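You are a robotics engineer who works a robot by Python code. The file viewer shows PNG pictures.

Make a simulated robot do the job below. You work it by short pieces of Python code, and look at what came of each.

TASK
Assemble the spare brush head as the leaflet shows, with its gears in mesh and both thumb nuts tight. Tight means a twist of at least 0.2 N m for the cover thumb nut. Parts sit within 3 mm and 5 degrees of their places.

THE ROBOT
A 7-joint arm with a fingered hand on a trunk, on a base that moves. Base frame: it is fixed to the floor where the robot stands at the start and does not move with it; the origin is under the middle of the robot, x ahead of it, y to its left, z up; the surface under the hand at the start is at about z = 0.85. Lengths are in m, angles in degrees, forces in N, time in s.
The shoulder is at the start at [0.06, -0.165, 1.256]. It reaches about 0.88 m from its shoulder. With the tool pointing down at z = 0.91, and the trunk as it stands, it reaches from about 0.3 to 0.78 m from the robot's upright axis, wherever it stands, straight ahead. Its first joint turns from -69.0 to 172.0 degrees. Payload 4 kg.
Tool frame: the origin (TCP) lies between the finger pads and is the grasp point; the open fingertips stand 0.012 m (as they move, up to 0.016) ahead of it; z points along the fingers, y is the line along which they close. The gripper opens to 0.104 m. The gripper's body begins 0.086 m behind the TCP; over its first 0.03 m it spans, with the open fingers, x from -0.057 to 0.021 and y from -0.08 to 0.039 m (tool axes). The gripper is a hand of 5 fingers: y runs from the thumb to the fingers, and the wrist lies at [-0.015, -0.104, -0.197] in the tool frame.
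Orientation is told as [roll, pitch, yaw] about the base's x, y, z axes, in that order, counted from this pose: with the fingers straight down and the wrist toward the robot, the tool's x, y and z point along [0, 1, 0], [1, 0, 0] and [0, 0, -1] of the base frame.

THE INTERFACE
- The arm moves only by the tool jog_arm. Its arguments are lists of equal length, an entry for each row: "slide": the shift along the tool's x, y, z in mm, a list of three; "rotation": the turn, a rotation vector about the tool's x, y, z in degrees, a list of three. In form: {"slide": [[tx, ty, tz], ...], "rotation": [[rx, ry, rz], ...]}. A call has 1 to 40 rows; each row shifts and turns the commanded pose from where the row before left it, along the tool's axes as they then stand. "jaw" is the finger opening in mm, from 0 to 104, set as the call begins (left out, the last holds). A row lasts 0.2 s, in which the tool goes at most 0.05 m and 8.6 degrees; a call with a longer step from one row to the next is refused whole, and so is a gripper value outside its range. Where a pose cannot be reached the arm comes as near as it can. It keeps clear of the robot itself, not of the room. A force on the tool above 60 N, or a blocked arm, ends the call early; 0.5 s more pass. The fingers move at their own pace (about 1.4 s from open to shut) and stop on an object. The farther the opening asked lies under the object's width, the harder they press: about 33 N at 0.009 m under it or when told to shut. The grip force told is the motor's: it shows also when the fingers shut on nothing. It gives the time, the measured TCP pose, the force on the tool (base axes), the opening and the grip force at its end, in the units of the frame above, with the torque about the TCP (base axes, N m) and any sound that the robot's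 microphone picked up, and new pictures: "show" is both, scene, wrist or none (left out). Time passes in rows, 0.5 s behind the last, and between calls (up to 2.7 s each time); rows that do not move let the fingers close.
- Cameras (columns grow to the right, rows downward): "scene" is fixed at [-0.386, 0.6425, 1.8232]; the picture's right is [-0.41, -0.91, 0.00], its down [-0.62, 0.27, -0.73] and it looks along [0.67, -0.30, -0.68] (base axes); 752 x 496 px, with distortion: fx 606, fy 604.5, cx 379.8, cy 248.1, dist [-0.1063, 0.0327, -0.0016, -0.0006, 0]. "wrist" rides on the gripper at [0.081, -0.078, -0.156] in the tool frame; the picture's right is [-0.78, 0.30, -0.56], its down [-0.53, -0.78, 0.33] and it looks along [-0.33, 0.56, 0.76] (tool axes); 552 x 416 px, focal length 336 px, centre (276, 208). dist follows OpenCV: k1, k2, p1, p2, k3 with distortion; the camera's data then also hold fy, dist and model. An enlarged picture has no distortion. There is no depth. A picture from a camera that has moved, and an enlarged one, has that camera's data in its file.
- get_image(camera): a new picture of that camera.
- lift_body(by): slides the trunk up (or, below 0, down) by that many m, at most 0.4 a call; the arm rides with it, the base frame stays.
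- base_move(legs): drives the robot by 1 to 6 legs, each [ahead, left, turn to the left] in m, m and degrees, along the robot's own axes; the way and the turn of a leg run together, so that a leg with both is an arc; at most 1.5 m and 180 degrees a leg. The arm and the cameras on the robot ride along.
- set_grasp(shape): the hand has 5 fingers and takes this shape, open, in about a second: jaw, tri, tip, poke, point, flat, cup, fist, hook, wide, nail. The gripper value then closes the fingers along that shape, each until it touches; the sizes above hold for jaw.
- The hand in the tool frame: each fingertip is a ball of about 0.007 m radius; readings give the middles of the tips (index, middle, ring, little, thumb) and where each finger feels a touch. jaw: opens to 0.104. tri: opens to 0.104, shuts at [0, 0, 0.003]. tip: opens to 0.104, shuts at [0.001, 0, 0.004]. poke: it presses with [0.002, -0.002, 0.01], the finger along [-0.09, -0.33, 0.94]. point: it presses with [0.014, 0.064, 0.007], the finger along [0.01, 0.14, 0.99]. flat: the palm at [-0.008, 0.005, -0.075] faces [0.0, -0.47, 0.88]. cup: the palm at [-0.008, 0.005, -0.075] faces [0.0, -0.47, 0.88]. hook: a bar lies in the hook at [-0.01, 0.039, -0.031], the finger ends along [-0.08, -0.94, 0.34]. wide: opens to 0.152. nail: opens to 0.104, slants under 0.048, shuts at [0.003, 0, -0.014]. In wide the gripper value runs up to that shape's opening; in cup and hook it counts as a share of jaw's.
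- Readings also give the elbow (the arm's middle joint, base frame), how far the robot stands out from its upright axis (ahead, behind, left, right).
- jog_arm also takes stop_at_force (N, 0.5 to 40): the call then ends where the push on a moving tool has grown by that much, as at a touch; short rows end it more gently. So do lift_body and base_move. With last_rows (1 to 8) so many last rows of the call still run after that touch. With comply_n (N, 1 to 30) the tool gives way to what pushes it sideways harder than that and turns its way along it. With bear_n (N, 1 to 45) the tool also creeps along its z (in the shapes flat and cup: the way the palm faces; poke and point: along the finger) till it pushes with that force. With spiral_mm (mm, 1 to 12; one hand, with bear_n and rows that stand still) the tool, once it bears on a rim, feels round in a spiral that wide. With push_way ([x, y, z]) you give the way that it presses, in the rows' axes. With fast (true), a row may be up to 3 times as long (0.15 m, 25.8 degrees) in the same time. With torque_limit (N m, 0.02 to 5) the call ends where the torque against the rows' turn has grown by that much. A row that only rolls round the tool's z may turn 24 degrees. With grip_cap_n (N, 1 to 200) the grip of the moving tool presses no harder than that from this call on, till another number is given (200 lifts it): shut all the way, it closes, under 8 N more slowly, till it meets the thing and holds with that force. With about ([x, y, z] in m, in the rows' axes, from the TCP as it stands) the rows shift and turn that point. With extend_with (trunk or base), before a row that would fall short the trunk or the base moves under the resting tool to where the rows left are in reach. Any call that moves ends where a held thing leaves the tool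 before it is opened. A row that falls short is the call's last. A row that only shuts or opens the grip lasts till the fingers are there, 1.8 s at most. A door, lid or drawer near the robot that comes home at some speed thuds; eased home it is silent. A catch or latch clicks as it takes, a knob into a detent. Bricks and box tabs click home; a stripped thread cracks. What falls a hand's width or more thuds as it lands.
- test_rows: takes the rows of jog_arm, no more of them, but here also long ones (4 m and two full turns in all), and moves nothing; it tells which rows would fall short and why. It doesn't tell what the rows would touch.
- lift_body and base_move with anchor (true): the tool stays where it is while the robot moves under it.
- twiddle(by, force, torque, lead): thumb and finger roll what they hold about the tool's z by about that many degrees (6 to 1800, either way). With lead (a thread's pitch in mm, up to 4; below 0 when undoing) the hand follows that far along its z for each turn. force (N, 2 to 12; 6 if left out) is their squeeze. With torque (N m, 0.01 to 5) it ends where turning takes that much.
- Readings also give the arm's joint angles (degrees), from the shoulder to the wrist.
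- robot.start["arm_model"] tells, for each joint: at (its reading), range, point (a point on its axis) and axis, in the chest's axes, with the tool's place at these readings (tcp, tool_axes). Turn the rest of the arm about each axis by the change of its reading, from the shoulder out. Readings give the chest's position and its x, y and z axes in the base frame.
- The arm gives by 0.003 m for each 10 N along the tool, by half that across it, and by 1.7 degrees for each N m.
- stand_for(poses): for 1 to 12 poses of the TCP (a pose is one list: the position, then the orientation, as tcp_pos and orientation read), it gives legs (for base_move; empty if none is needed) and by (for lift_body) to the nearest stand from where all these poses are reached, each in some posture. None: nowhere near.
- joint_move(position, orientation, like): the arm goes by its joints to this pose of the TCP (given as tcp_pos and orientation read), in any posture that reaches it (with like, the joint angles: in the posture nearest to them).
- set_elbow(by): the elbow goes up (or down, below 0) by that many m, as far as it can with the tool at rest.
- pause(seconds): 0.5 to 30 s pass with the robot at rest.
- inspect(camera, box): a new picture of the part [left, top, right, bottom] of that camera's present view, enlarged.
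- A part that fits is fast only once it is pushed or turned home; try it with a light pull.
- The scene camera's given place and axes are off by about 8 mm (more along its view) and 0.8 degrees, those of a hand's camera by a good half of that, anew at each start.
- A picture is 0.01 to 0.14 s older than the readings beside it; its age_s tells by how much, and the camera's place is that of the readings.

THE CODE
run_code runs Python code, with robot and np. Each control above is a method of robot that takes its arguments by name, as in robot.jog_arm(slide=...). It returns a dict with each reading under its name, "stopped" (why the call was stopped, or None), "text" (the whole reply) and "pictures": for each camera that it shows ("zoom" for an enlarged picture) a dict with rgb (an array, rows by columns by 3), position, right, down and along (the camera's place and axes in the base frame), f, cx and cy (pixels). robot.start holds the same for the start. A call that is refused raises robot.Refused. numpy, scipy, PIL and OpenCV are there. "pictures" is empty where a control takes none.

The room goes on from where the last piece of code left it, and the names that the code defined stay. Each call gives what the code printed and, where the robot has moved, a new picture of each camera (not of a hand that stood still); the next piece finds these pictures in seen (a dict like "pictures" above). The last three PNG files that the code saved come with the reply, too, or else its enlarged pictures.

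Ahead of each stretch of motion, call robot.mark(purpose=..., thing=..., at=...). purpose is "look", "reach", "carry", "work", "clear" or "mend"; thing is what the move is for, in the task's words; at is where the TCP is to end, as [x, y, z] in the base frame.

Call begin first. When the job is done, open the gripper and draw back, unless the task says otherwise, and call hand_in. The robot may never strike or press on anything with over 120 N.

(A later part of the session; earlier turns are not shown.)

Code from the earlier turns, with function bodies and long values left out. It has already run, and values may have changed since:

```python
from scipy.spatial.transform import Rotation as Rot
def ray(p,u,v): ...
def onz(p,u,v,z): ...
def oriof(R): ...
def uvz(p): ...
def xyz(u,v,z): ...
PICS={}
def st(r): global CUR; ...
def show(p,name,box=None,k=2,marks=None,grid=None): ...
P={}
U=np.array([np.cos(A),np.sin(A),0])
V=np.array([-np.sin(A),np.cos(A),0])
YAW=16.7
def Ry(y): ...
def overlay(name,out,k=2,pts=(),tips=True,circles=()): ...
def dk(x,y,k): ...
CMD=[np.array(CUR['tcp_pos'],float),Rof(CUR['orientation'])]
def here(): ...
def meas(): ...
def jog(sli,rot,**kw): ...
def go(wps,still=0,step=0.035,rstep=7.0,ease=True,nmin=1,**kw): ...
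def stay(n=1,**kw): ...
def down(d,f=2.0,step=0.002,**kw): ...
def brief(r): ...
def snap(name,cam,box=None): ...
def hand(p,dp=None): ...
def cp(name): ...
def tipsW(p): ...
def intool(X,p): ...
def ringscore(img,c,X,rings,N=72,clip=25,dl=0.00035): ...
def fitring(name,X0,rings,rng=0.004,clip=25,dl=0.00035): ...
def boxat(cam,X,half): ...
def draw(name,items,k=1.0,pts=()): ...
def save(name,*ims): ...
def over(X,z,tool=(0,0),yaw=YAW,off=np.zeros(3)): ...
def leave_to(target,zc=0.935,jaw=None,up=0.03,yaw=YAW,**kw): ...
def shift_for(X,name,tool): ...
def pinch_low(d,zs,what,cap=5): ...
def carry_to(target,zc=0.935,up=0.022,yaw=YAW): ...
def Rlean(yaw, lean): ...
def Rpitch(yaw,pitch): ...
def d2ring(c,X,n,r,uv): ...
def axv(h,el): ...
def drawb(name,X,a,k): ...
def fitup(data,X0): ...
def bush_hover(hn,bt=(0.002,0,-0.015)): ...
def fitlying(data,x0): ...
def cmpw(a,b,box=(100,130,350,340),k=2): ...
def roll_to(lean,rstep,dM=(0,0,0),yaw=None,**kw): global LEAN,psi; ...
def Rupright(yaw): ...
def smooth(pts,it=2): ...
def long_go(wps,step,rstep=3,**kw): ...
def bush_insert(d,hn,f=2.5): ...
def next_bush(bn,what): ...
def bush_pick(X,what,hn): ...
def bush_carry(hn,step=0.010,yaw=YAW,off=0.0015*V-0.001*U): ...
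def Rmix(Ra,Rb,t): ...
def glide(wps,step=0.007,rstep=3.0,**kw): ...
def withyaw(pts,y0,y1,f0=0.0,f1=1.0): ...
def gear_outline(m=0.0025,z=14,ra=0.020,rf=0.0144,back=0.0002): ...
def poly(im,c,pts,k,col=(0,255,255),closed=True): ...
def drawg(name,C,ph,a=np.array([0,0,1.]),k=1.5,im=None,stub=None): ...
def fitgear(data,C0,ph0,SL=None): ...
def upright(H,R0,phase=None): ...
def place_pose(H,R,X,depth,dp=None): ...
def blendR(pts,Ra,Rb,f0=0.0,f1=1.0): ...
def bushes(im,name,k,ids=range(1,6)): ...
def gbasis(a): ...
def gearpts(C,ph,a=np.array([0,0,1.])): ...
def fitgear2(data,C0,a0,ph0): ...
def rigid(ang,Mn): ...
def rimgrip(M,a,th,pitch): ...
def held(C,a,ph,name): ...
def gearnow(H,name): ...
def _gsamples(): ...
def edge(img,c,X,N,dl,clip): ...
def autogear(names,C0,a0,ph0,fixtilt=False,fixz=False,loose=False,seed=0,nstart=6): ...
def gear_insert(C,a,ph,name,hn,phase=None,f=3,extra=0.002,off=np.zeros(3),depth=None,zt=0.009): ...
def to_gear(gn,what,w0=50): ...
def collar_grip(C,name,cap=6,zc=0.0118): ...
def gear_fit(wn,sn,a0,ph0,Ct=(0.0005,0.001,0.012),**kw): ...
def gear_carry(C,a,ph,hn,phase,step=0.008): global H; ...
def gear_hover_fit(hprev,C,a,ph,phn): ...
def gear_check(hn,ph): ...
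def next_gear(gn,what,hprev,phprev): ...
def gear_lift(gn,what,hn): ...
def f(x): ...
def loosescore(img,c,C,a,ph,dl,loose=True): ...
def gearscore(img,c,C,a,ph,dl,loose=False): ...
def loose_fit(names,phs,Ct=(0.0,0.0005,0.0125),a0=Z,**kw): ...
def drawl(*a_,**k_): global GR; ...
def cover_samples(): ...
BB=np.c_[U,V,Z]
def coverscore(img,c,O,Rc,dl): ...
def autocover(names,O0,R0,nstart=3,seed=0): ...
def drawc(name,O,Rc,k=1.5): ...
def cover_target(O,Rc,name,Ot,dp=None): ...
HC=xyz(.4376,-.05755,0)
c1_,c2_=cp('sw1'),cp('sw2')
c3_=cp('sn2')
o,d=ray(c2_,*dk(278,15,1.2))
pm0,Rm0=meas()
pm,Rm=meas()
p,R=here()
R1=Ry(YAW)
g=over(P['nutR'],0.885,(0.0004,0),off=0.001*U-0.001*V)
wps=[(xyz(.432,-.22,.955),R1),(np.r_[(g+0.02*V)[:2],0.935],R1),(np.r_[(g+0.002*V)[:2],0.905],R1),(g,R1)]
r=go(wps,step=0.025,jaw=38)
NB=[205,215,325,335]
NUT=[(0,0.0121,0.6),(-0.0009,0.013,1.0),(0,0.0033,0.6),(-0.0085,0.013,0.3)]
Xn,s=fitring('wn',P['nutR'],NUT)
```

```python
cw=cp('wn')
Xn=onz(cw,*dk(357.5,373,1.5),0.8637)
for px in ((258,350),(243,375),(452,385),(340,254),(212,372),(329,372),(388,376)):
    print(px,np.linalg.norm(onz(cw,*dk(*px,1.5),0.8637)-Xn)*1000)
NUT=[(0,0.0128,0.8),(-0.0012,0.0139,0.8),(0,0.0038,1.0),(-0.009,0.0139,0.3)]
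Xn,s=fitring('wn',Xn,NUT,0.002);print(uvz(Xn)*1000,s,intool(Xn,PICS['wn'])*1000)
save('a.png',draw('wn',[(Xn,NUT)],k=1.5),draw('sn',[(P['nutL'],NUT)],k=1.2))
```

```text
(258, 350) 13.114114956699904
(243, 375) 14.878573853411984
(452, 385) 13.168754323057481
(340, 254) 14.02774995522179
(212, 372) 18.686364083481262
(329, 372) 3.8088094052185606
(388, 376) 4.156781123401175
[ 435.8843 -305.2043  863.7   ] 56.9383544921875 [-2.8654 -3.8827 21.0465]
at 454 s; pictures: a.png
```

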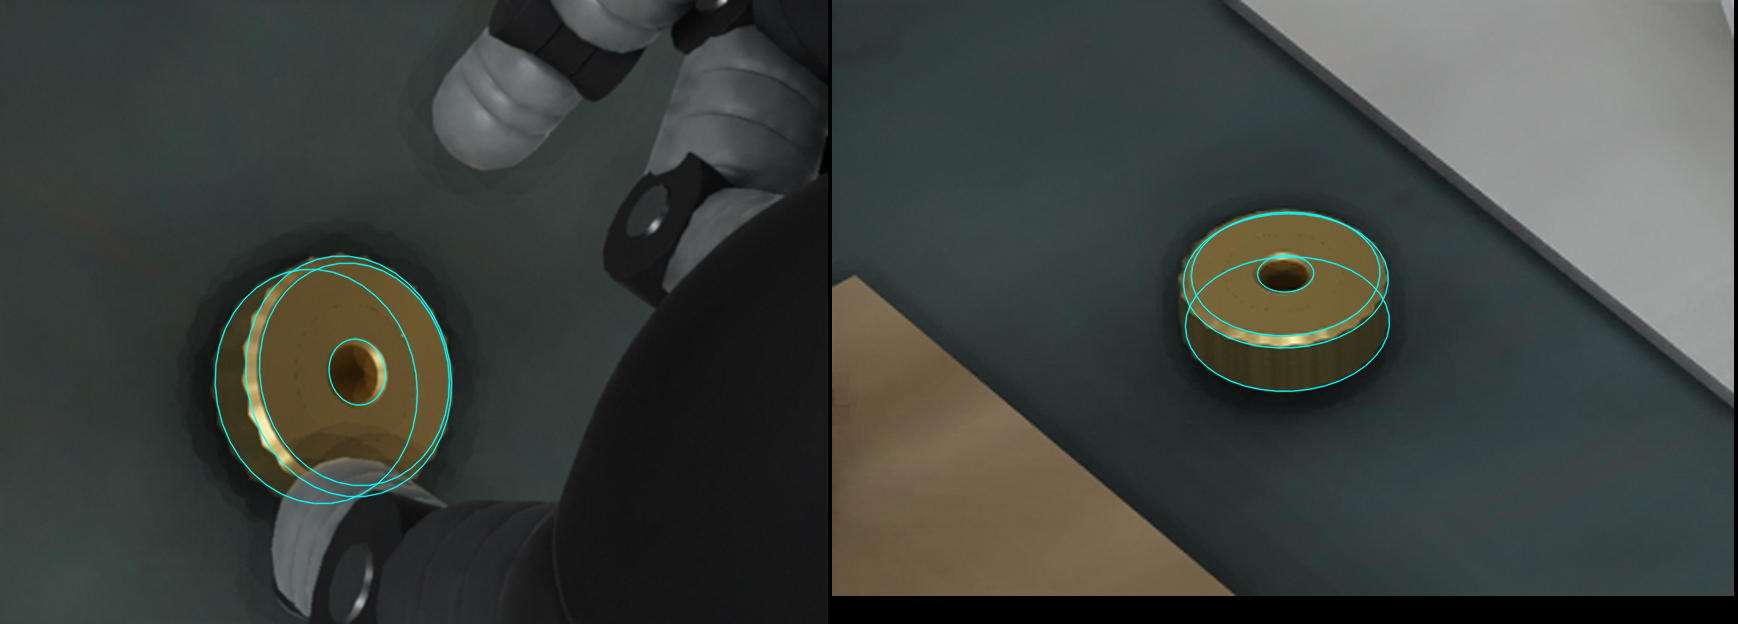

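```python
def nut_down(Xn,name,zt=-0.0008):
    p,R=here();T_,R_=hand(PICS[name]);q=p+(Xn-(T_+R_@np.array([0.0003,-0.0005,zt])));print('move',uvz(q-p)*1000)
    assert np.linalg.norm((q-p)[:2])<0.007 and -0.035<(q-p)[2]<0
    go([(q+[0,0,0.016],R),(q+[0,0,0.005],R)],step=0.009)
    r=down(0.005,2.0,0.0017)
    snap('k0','wrist',NB);X,s=fitring('k0',Xn,NUT,0.003);e=intool(X,PICS['k0'])*1000;print('in tool',e,s,r['fingertips'])
    save('a.png',draw('k0',[(X,NUT)],k=1.5));return e
e=nut_down(Xn,'wn')
```

```text
move [ -3.3574  -3.128  -21.8558]
t 455.6 uvz [ 435.6 -304.4  866.8] ori [0.2, 0.0, 17.3] F [0.2, -0.4, -0.1] T [0.01, -0.02, -0.02] w 0.0368 ff 0.1 stop None
   cmd [ 430.6889 -307.3174  868.1442] read-cmd [ 4.9  2.9 -1.3] [0.19 0.06 0.6 ]
t 456.6 uvz [ 434.5 -306.7  862. ] ori [0.1, 0.0, 17.3] F [0.8, 0.2, 0.5] T [0.0, 0.0, 0.01] w 0.0369 ff 0.0 stop None
   cmd [ 430.6889 -307.3174  863.1442] read-cmd [ 3.8  0.6 -1.1] [0.1  0.03 0.6 ]
in tool [ 1.5732  0.9022 -2.207 ] 63.851806640625 [[0.0, 0.0258, 0.003], [-0.0089, -0.0034, -0.0465], [-0.0254, -0.0071, -0.0555], [-0.0362, -0.0078, -0.0623], [0.0006, -0.0269, 0.0028]]
at 457 s; pictures: scene, wrist, a.png
```

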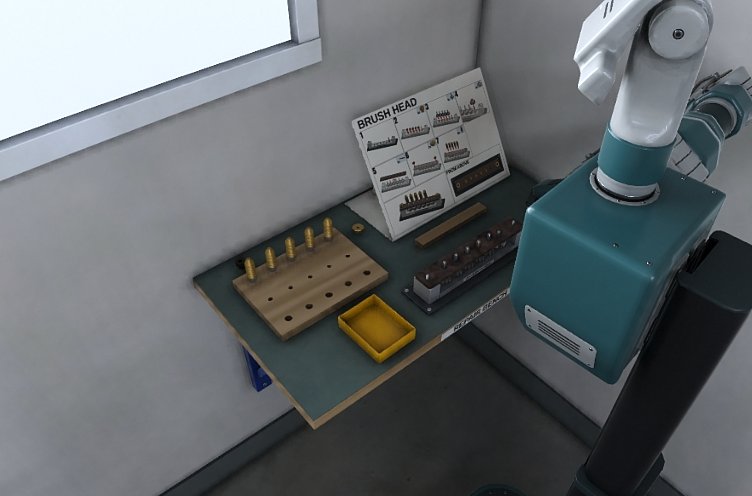

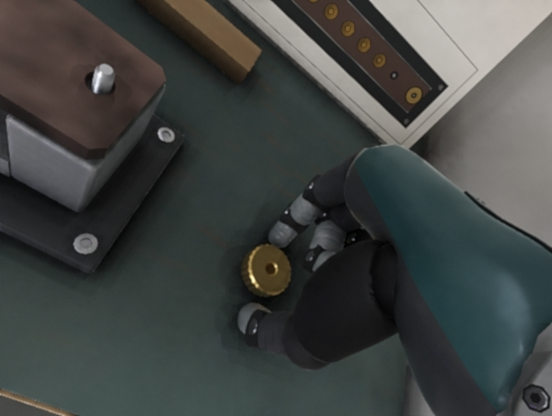

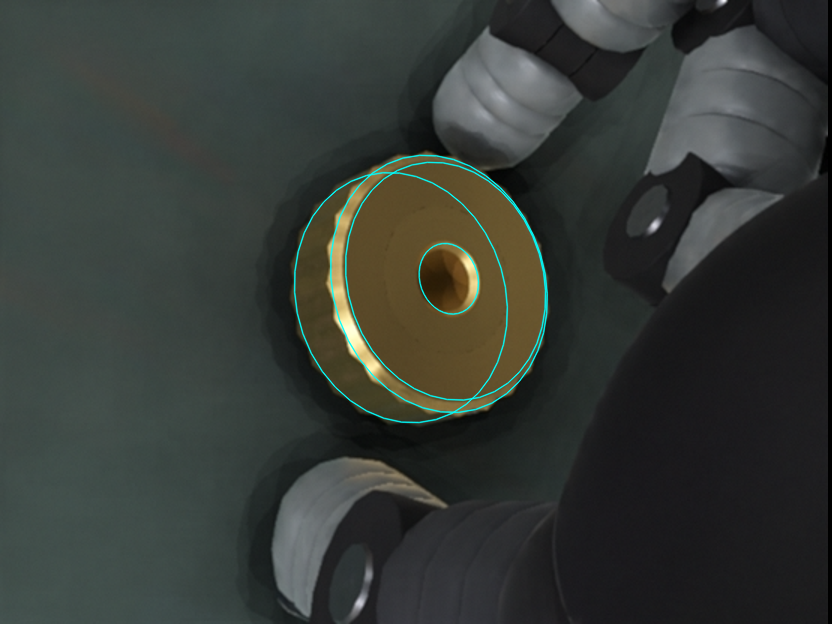

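```python
p,R=here();q=p+R@np.array([0.0009,0.0016,0])
r=go([(q-[0,0,0.0005],R),(q-[0,0,0.003],R)],step=0.0016,ease=False,stop_at_force=2)
snap('k0','wrist',NB);T_,R_=hand(PICS['k0'])
X,s=fitring('k0',T_+R_@np.array([0.0003,-0.0005,-0.0015]),NUT,0.003);e=intool(X,PICS['k0'])*1000;print('in tool',e,s)
if abs(e[0]-0.3)<0.9:
    r=stay(2,jaw=0,grip_cap_n=5);print(r['fingertips'])
    snap('k1','wrist',NB);p,R=here()
    robot.mark(purpose='carry',thing='right thumb nut',at=list(over(P['sR'],0.932,(0.0003,-0.0005))))
    r=go([(p+[0,0,0.012],R)],step=0.004,ease=False);print(r['fingertips'])
    snap('k2','wrist',NB);cmpw('k1','k2',(100,0,500,400),1.3)
    save('b.png',draw('k0',[(X,NUT)],k=1.5),show(PICS['k2'],None,k=1.5))
```

```text
t 457.6 uvz [ 435.9 -305.2  862.2] ori [0.1, 0.0, 17.3] F [0.7, -0.4, 0.7] T [0.01, -0.02, 0.02] w 0.0379 ff 0.0 stop stopped in row 2: the force on the tool changed by as much as was asked; the commanded pose now lies on the row's line, as far along as the tool got
   cmd [ 432.2889 -306.4174  861.6118] read-cmd [3.6 1.2 0.6] [0.1  0.03 0.6 ]
in tool [ 0.5997 -0.1131 -1.4994] 60.44999694824219
t 459.0 uvz [ 435.4 -305.3  862.4] ori [0.1, 0.0, 17.2] F [-0.8, 0.2, 0.9] T [0.0, 0.0, -0.04] w 0.0234 ff 3.1 stop None
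   | mean force: [0.16, -0.09, 0.65]
   | touch: [[0.001, 0.0135, 0.004], -, -, -, [0.0008, -0.0152, 0.0031]]
   cmd [ 432.2889 -306.4174  861.6118] read-cmd [3.1 1.1 0.8] [0.1  0.03 0.5 ]
[[-0.0001, 0.0182, 0.0037], [-0.0075, -0.0039, -0.0511], [-0.0239, -0.007, -0.0604], [-0.0359, -0.0074, -0.0654], [0.0001, -0.0205, 0.0028]]
t 460.1 uvz [ 436.3 -307.   873.9] ori [0.1, 0.0, 17.2] F [-0.4, 0.0, -0.8] T [0.02, 0.0, 0.01] w 0.0232 ff 3.4 stop None
   | touch: [[0.0008, 0.0128, 0.0047], -, -, -, [0.0006, -0.0155, 0.0031]]
   cmd [ 432.2889 -306.4174  873.6118] read-cmd [ 4.  -0.6  0.3] [0.1  0.03 0.5 ]
[[-0.0001, 0.0182, 0.0037], [-0.0077, -0.0036, -0.0542], [-0.0253, -0.0061, -0.0606], [-0.0375, -0.0068, -0.067], [0.0001, -0.0205, 0.0028]]
at 460 s; pictures: scene, wrist, a.png, b.png
```

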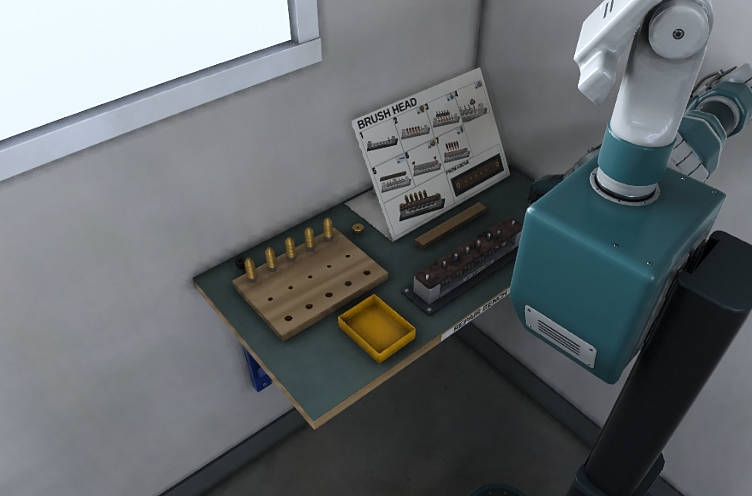

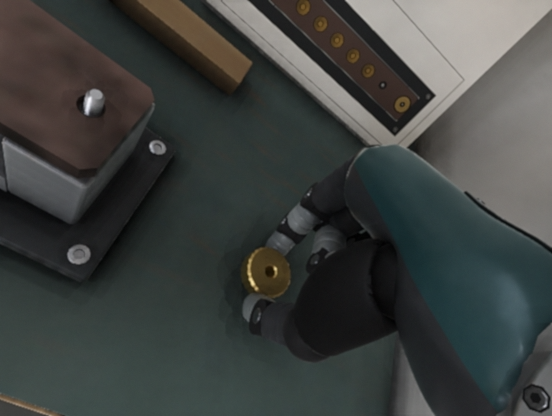

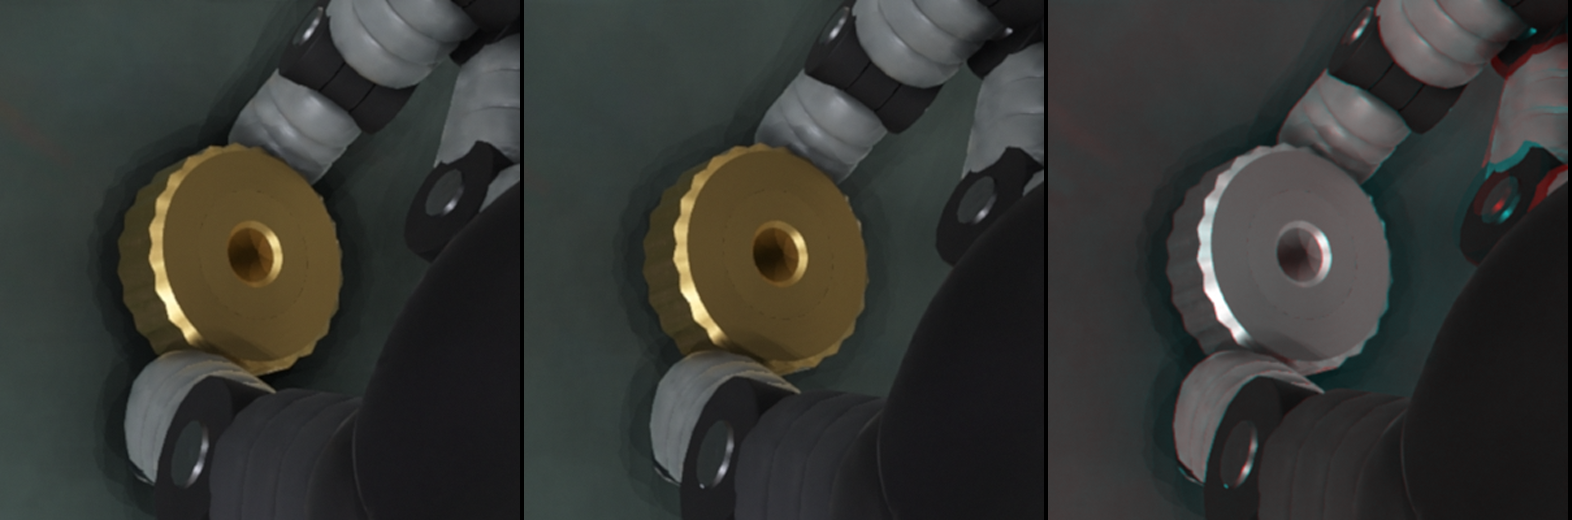

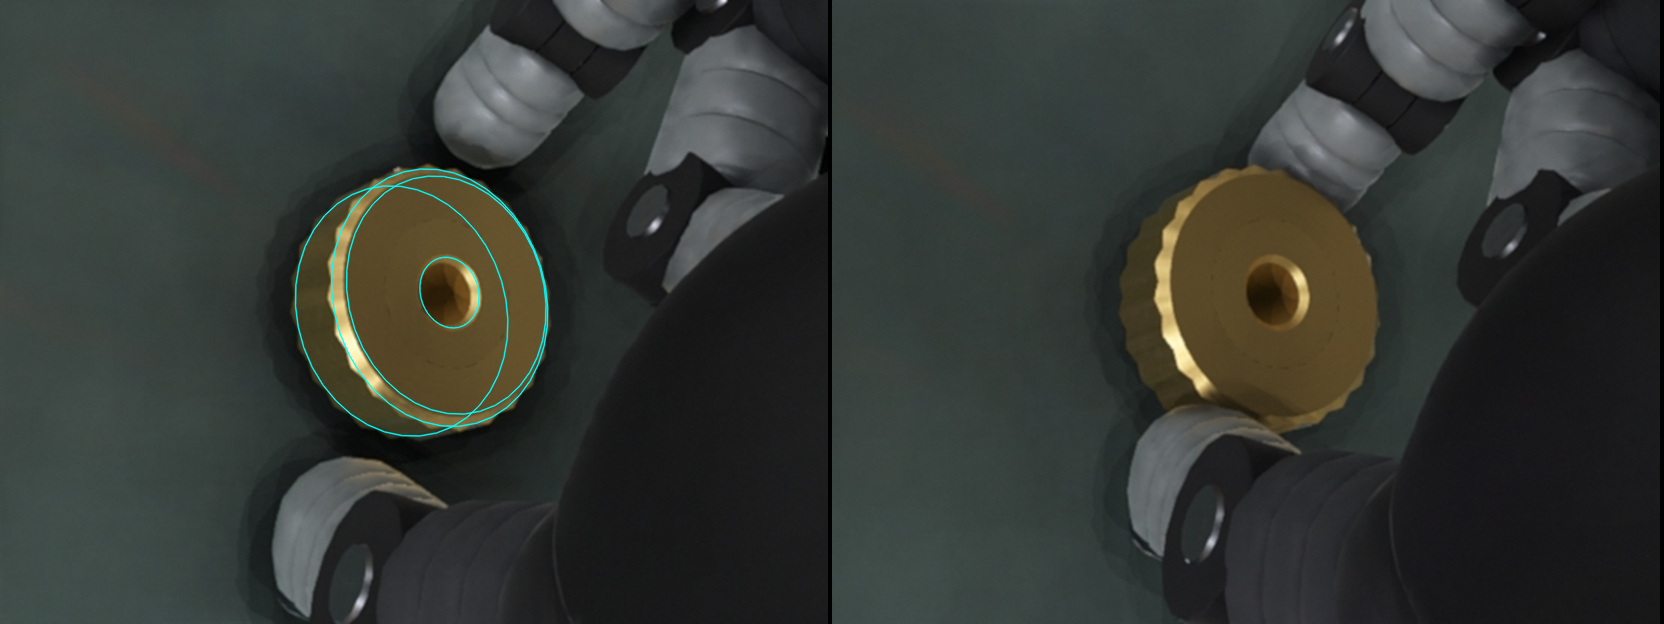

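```python
T_,R_=hand(PICS['k2']);Xn,s=fitring('k2',T_+R_@np.array([0.0005,-0.0003,-0.0015]),NUT,0.002);NT=intool(Xn,PICS['k2']);print(NT*1000)
snap('ws','wrist',[40,50,180,155]);cw=cp('ws')
p,R=here();dR=R_@R.T;Rt=dR.T@Ry(YAW)
g=P['sR']+[0,0,0.004+0.0137]-Ry(YAW)@NT-xyz(0.003,-0.0003,0.0003);print(uvz(g)*1000,oriof(Rt))
pts=smooth([p,np.r_[(p+0.012*V)[:2],0.925],g+xyz(0,-.04,.003),g])
r=glide(blendR(pts,R,Rt),step=0.006)
snap('k3','wrist',NB);cmpw('k2','k3',(100,0,500,400),1.3)
snap('wn','wrist',[110,160,330,326]);snap('sn','scene',boxat('scene',P['sR']+[0,0,0.005]+0.012*V,24))
T_,R_=hand(PICS['k3']);Xn,s=fitring('k3',T_+R_@NT,NUT,0.002);print('nut top',uvz(Xn)*1000,intool(Xn,PICS['k3'])*1000)
PT=[(0,0.0028),(-0.002,0.004)];STD=[(0,0.002),(-0.001,0.003),(-0.008,0.003)]
save('b.png',draw('wn',[(Xn,NUT),(P['pin'],PT),(P['sR'],STD),(P['h5']+[0,0,0.056],PT)],k=1.5),draw('sn',[(Xn,NUT+[(-0.0137,0.006)]),(P['pin'],PT),(P['sR'],STD)],k=1.2))
```

```text
[ 1.0835 -0.3509 -1.4993]
[ 434.9502 -195.0163  936.1465] [-0.0718  0.0769 16.2472]
t 465.9 uvz [ 438.5 -195.7  939.5] ori [0.1, 0.0, 17.2] F [0.0, 0.1, -1.4] T [-0.02, 0.02, -0.02] w 0.0232 ff 3.2 stop None
   | touch: [[0.0002, 0.0129, 0.0045], -, -, -, [0.0014, -0.0151, 0.0029]]
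   cmd [ 434.9502 -195.0163  936.1465] read-cmd [ 3.5 -0.6  3.4] [ 0.19 -0.02  0.95]
nut top [ 438.2037 -193.8277  939.1736] [ 1.1259 -0.3751 -1.4993]
at 466 s; pictures: scene, wrist, a.png, b.png
```

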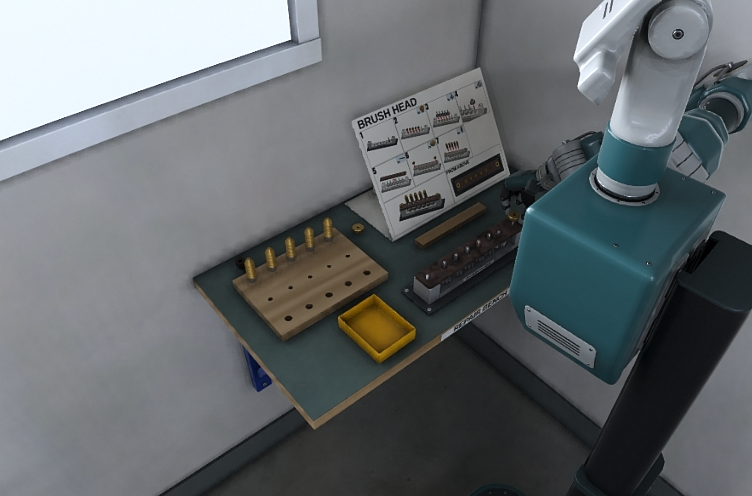

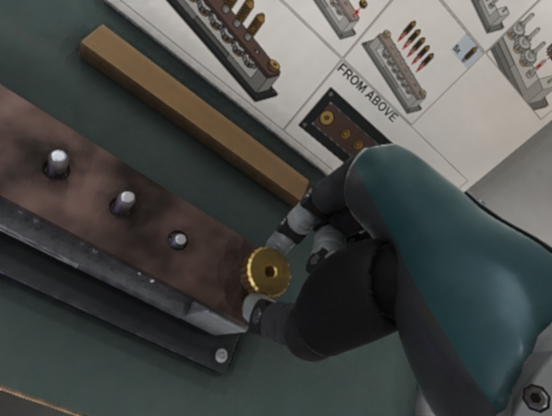

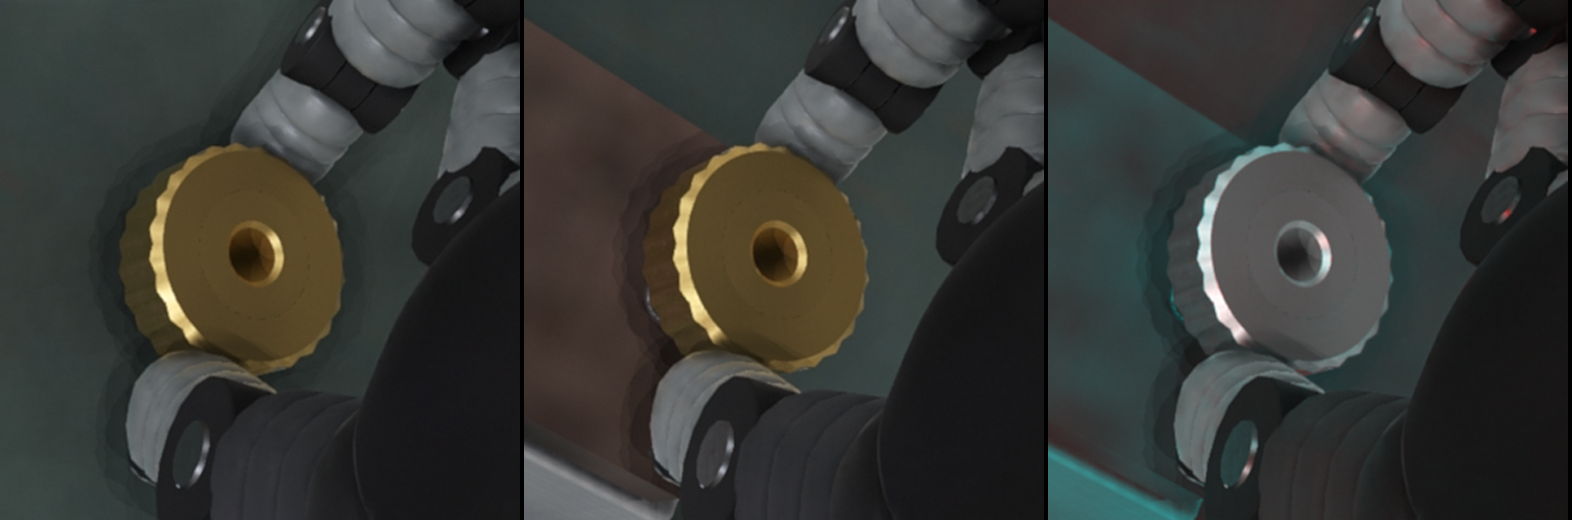

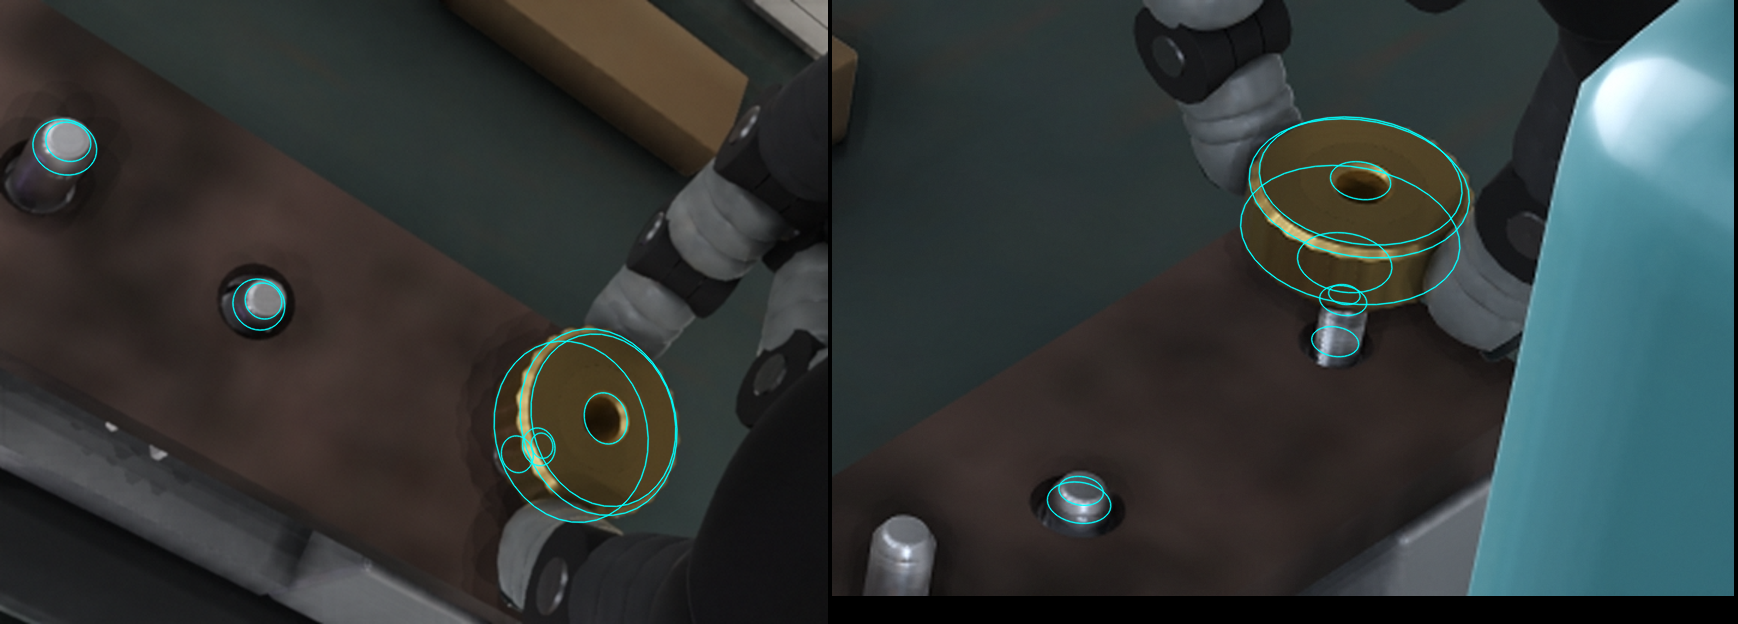

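```python
p,R=here()
q=p+(-0.0006)*U+(-0.0002)*V+np.array([0,0,-0.002])
robot.mark(purpose='carry',thing='right thumb nut',at=list(q+[0,0,-0.005]))
go([(q,R)],step=0.003,ease=False)
r=down(0.008,2.0,0.0013)
snap('n1','wrist',NB)
T_,R_=hand(PICS['n1'])
Xn=T_+R_@np.array([0.0011,-0.00035,-0.0015])
print('nut top by hand',uvz(Xn)*1000)
X,s=fitring('n1',Xn,NUT,0.003);print(uvz(X)*1000,s,intool(X,PICS['n1'])*1000)
snap('n1s','scene',boxat('scene',Xn,40))
save('a.png',draw('n1',[(X,NUT)],k=1.5),show(PICS['n1s'],None,k=1))
```

```text
t 466.4 uvz [ 438.6 -195.1  935. ] ori [0.2, 0.0, 16.7] F [-0.9, 0.0, -0.8] T [0.0, -0.01, 0.05] w 0.0232 ff 2.4 stop None
   | touch: [[0.0006, 0.0132, 0.0037], -, -, -, [0.0008, -0.0145, 0.0028]]
   cmd [ 434.3502 -195.2163  934.1465] read-cmd [4.3 0.1 0.9] [0.28 0.   0.45]
t 468.5 uvz [ 437.4 -196.2  928.3] ori [0.3, 0.0, 16.6] F [1.9, -0.9, -2.0] T [0.01, 0.0, 0.0] w 0.0233 ff 3.2 stop stopped in row 7: the force on the tool changed by as much as was asked; the commanded pose now lies on the row's line, as far along as the tool got
   | touch: [[0.0005, 0.0137, 0.0032], -, -, -, [0.0009, -0.0137, 0.0024]]
   cmd [ 434.3502 -195.2163  928.3179] read-cmd [ 3.  -0.9 -0. ] [0.38 0.03 0.35]
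nut top by hand [ 437.3895 -194.8403  929.3534]
[ 438.0211 -195.4537  929.3534] 61.90522384643555 [ 0.4873  0.2823 -1.5031]
at 469 s; pictures: scene, wrist, a.png
```

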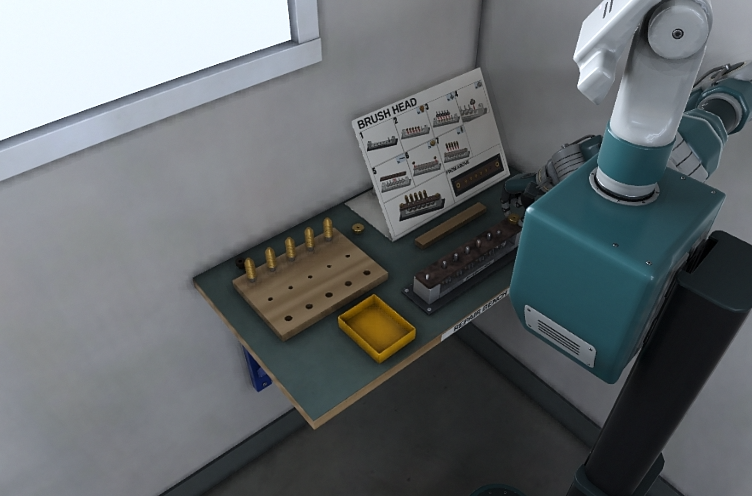

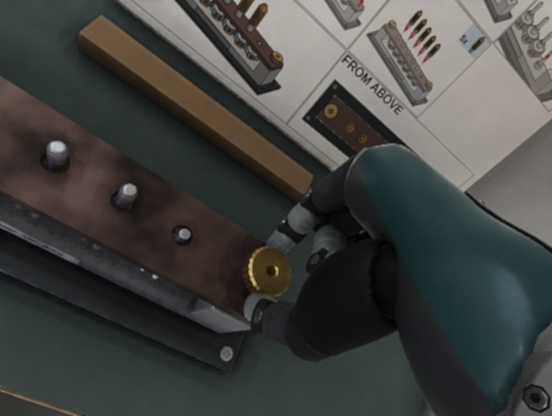

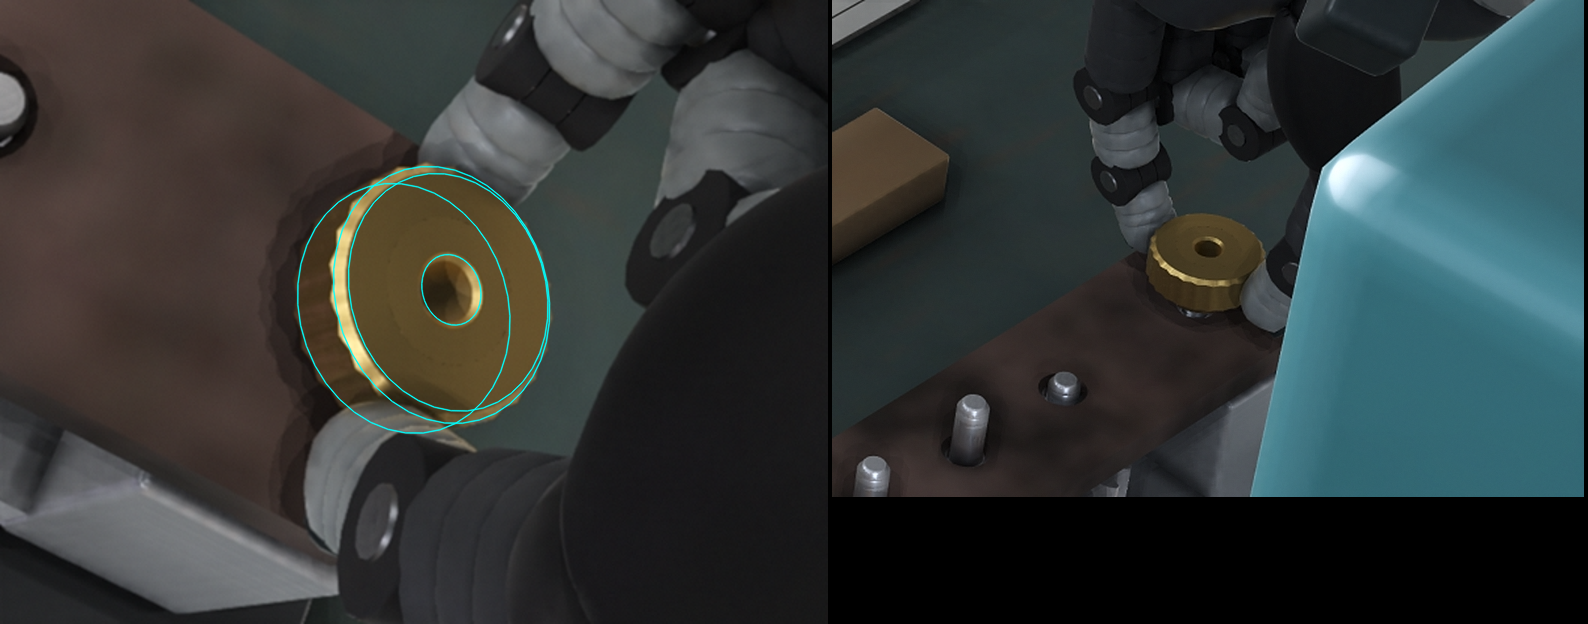

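```python
r=st(robot.pause(seconds=1.0));brief(r)
print('F uv',np.array(r['wrist_force'])@U,np.array(r['wrist_force'])@V)
print(list(P.keys()))
print(NUT)
snap('n2','wrist',[30,120,330,346])
snap('n2s','scene',boxat('scene',P['sR'],24))
pin=xyz(0.4379,-0.1456,0.9138)
sR=xyz(0.4376,-0.1942,0.9202)
items=[(pin,[(0,0.0022)]),(P['h5']+[0,0,0.056],[(0,0.003)]),(P['h4']+[0,0,0.056],[(0,0.003)]),(np.r_[sR[:2],0.9294],NUT)]
save('a.png',draw('n2',items,k=1.5),draw('n2s',items,k=1.2))
```

```text
t 469.5 uvz [ 437.4 -196.3  928.6] ori [0.2, 0.0, 16.6] F [1.9, -1.9, -1.5] T [0.0, 0.01, 0.04] w 0.0205 ff 4.8 stop None
   | mean force: [1.69, -1.09, -1.58]
   | touch: [[0.0009, 0.0139, 0.0041], -, -, -, [0.0012, -0.0143, 0.0028]]
F uv 1.2738777524916456 -2.365847727920551
['b1', 'b2', 'b3', 'b4', 'b5', 'blk', 'br1', 'br2', 'br3', 'br4', 'br5', 'c1', 'c2', 'c3', 'c4', 'c5', 'c6', 'cL', 'cR', 'g1', 'g2', 'g3', 'g4', 'g5', 'h1', 'h2', 'h3', 'h4', 'h5', 'nutL', 'nutR', 'pin', 'sL', 'sR', 'scLB', 'scLF', 'scRB', 'scRF', 'bt13']
[(0, 0.0128, 0.8), (-0.0012, 0.0139, 0.8), (0, 0.0038, 1.0), (-0.009, 0.0139, 0.3)]
at 470 s; pictures: scene, wrist, a.png
```

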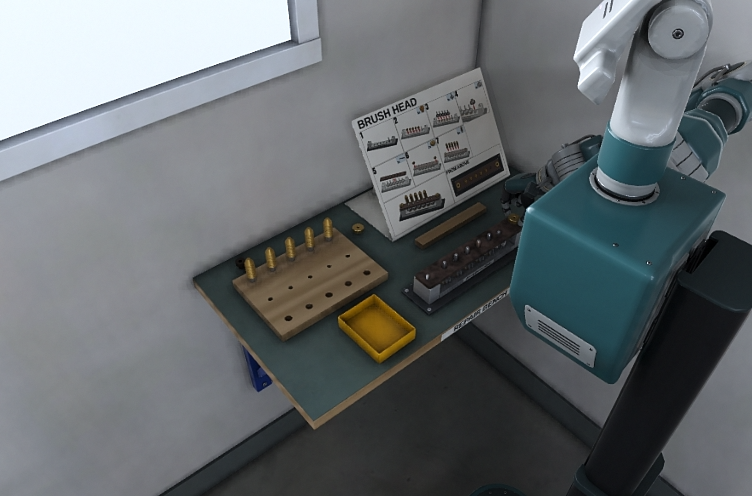

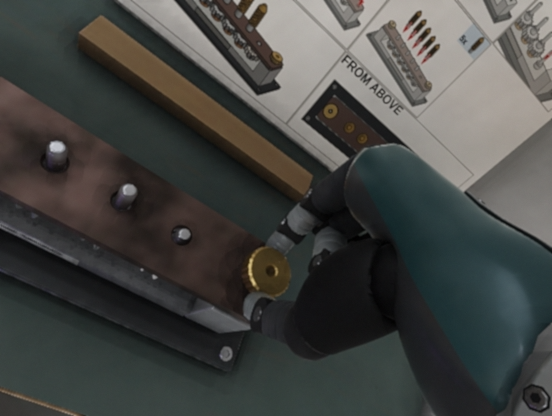

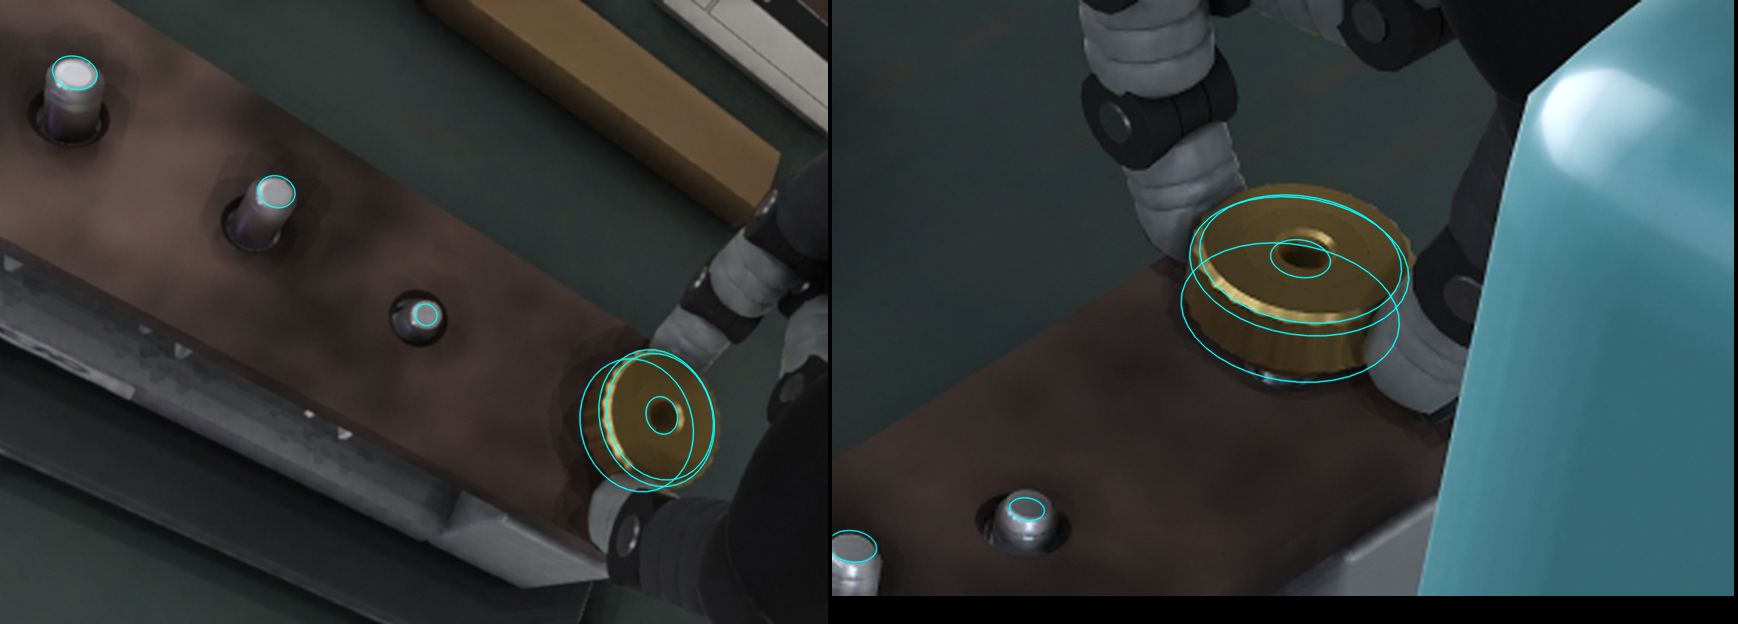

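```python
p,R=here()
d=0.0003*U-0.0006*V+np.array([0,0,-0.0005])
s1=list(R.T@d*1000);s2=list(R.T@np.array([0,0,-0.0008])*1000)
r=jog([s1,s2,s2,s2],[[0,0,0]]*4,stop_at_force=3.5)
r=st(robot.pause(seconds=0.6));brief(r)
snap('n3','wrist',NB)
T_,R_=hand(PICS['n3'])
Xn=T_+R_@np.array([0.0005,0.0,-0.0015])
X,s=fitring('n3',Xn,NUT,0.003);print(uvz(X)*1000,s,intool(X,PICS['n3'])*1000)
snap('n3s','scene',boxat('scene',P['sR'],24))
items=[(pin,[(0,0.0022)]),(np.r_[sR[:2],0.9294],NUT)]
save('a.png',draw('n3',[(X,NUT)],k=1.5),draw('n3s',items,k=1.2))
```

```text
t 470.9 uvz [ 438.7 -197.1  928.3] ori [0.3, 0.0, 16.7] F [0.4, -1.9, 0.9] T [0.0, -0.03, -0.03] w 0.0222 ff 4.9 stop stopped in row 4: the force on the tool changed by as much as was asked; the commanded pose now lies on the row's line, as far along as the tool got
   | touch: [[0.0015, 0.0129, 0.0044], -, -, -, [0.0014, -0.0153, 0.0036]]
   cmd [ 434.6502 -195.8163  927.8179] read-cmd [ 4.  -1.3  0.5] [0.38 0.03 0.45]
t 471.5 uvz [ 438.7 -197.2  928.5] ori [0.3, 0.0, 16.7] F [-0.4, -1.5, 0.2] T [0.01, 0.0, 0.0] w 0.0214 ff 3.0 stop None
   | mean force: [0.52, -1.35, 0.69]
   | touch: [[0.0024, 0.0129, 0.004], -, -, -, [0.0013, -0.0146, 0.0028]]
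[ 438.1675 -196.3509  929.3127] 60.350547790527344 [ 0.8403 -0.3582 -1.4988]
at 472 s; pictures: scene, wrist, a.png
```

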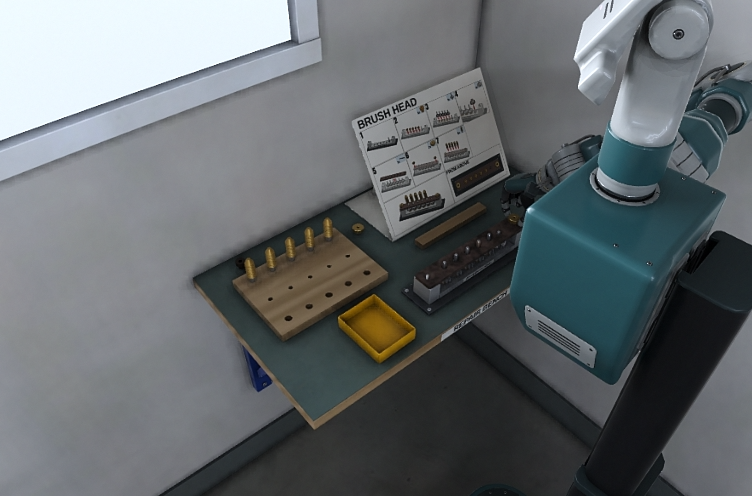

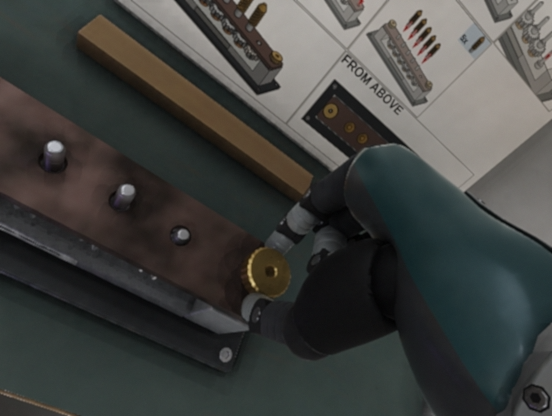

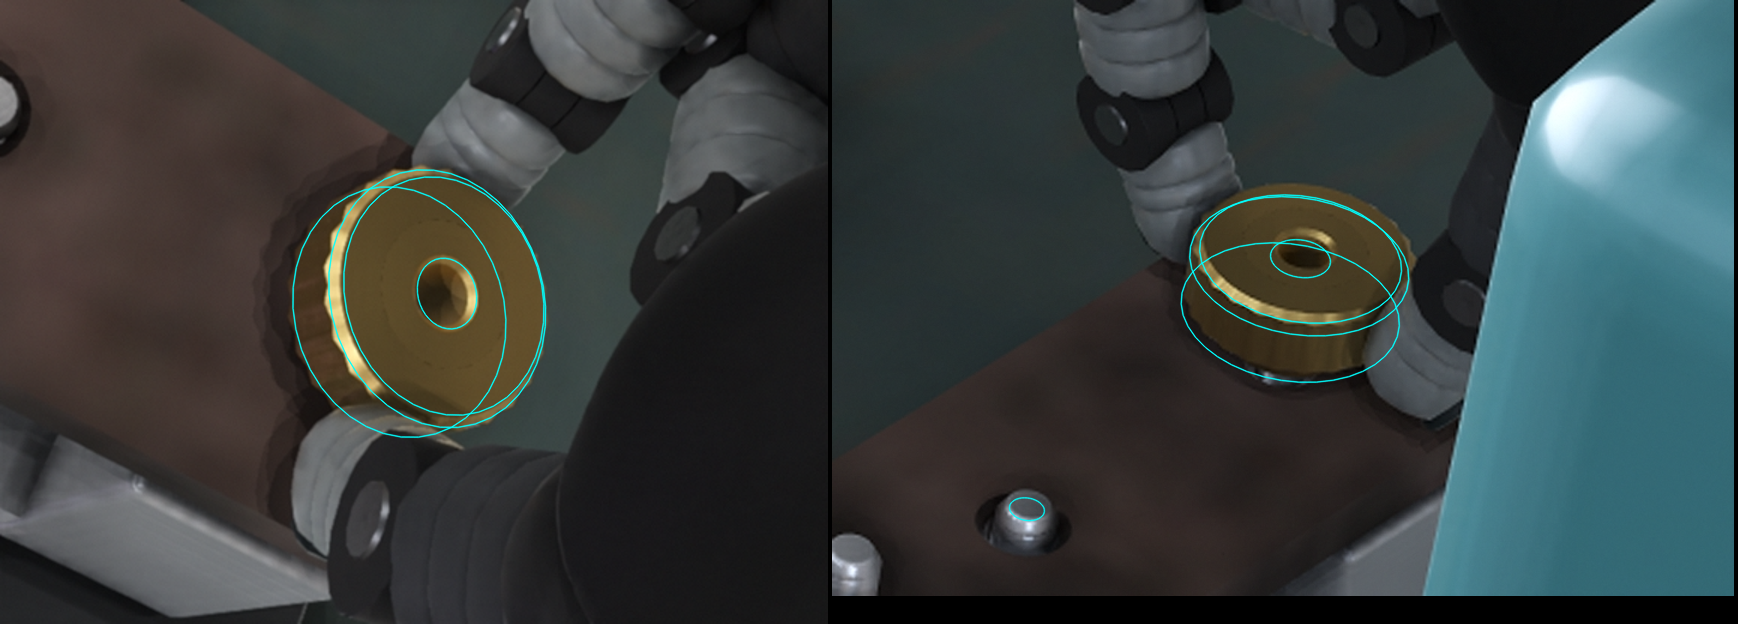

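```python
robot.mark(purpose='work',thing='right thumb nut',at=list(here()[0]+[0,0,-0.004]))
r=st(robot.twiddle(by=1080,lead=1.0,force=6,torque=0.3));brief(r);print(r['text'])
snap('n4','wrist',NB);snap('n4s','scene',boxat('scene',P['sR'],24))
save('a.png',show(PICS['n4'],None,k=1.5),draw('n4s',items,k=1.2))
```

```text
t 523.1 uvz [ 438.6 -195.5  924.6] ori [0.3, 0.0, 16.6] F [0.0, 0.2, 0.7] T [0.03, 0.02, 0.02] w 0.0283 ff 0.1 stop None
   | fingers rolled: 1081.0
   | strokes: 26
clock: 523.1
tcp_pos: [0.4763, -0.0612, 0.9246]
orientation: [0.3, 0.0, 16.6]
wrist_force: [0.0, 0.2, 0.7]
torque: [0.03, 0.02, 0.02]
gripper_width: 0.0283
finger_force: 0.1
shape: tip
fingertips: [[0.0063, 0.022, 0.0054], [-0.0081, -0.004, -0.047], [-0.0253, -0.0057, -0.0545], [-0.0364, -0.0078, -0.0622], [-0.0051, -0.0233, 0.0044]]
joint angles: [34.6, 90.9, -77.8, 116.8, 19.6, -30.6, 76.7]
elbow: [0.2259, -0.2967, 1.3267]
trunk travel left (down, up): [-0.832, 0.078]
robot x, y, heading: [-0.0288, 0.145, 22.1]
stands out: [0.441, 0.24, 0.24, 0.575]
chest position: [-0.0283, 0.1405, 1.3367]
chest axes: [[0.9278, 0.3732, -0.001], [-0.3732, 0.9278, 0.0039], [0.0024, -0.0032, 1.0]]
fingers rolled: 1081.0
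strokes: 26
at 523 s; pictures: scene, wrist, a.png
```

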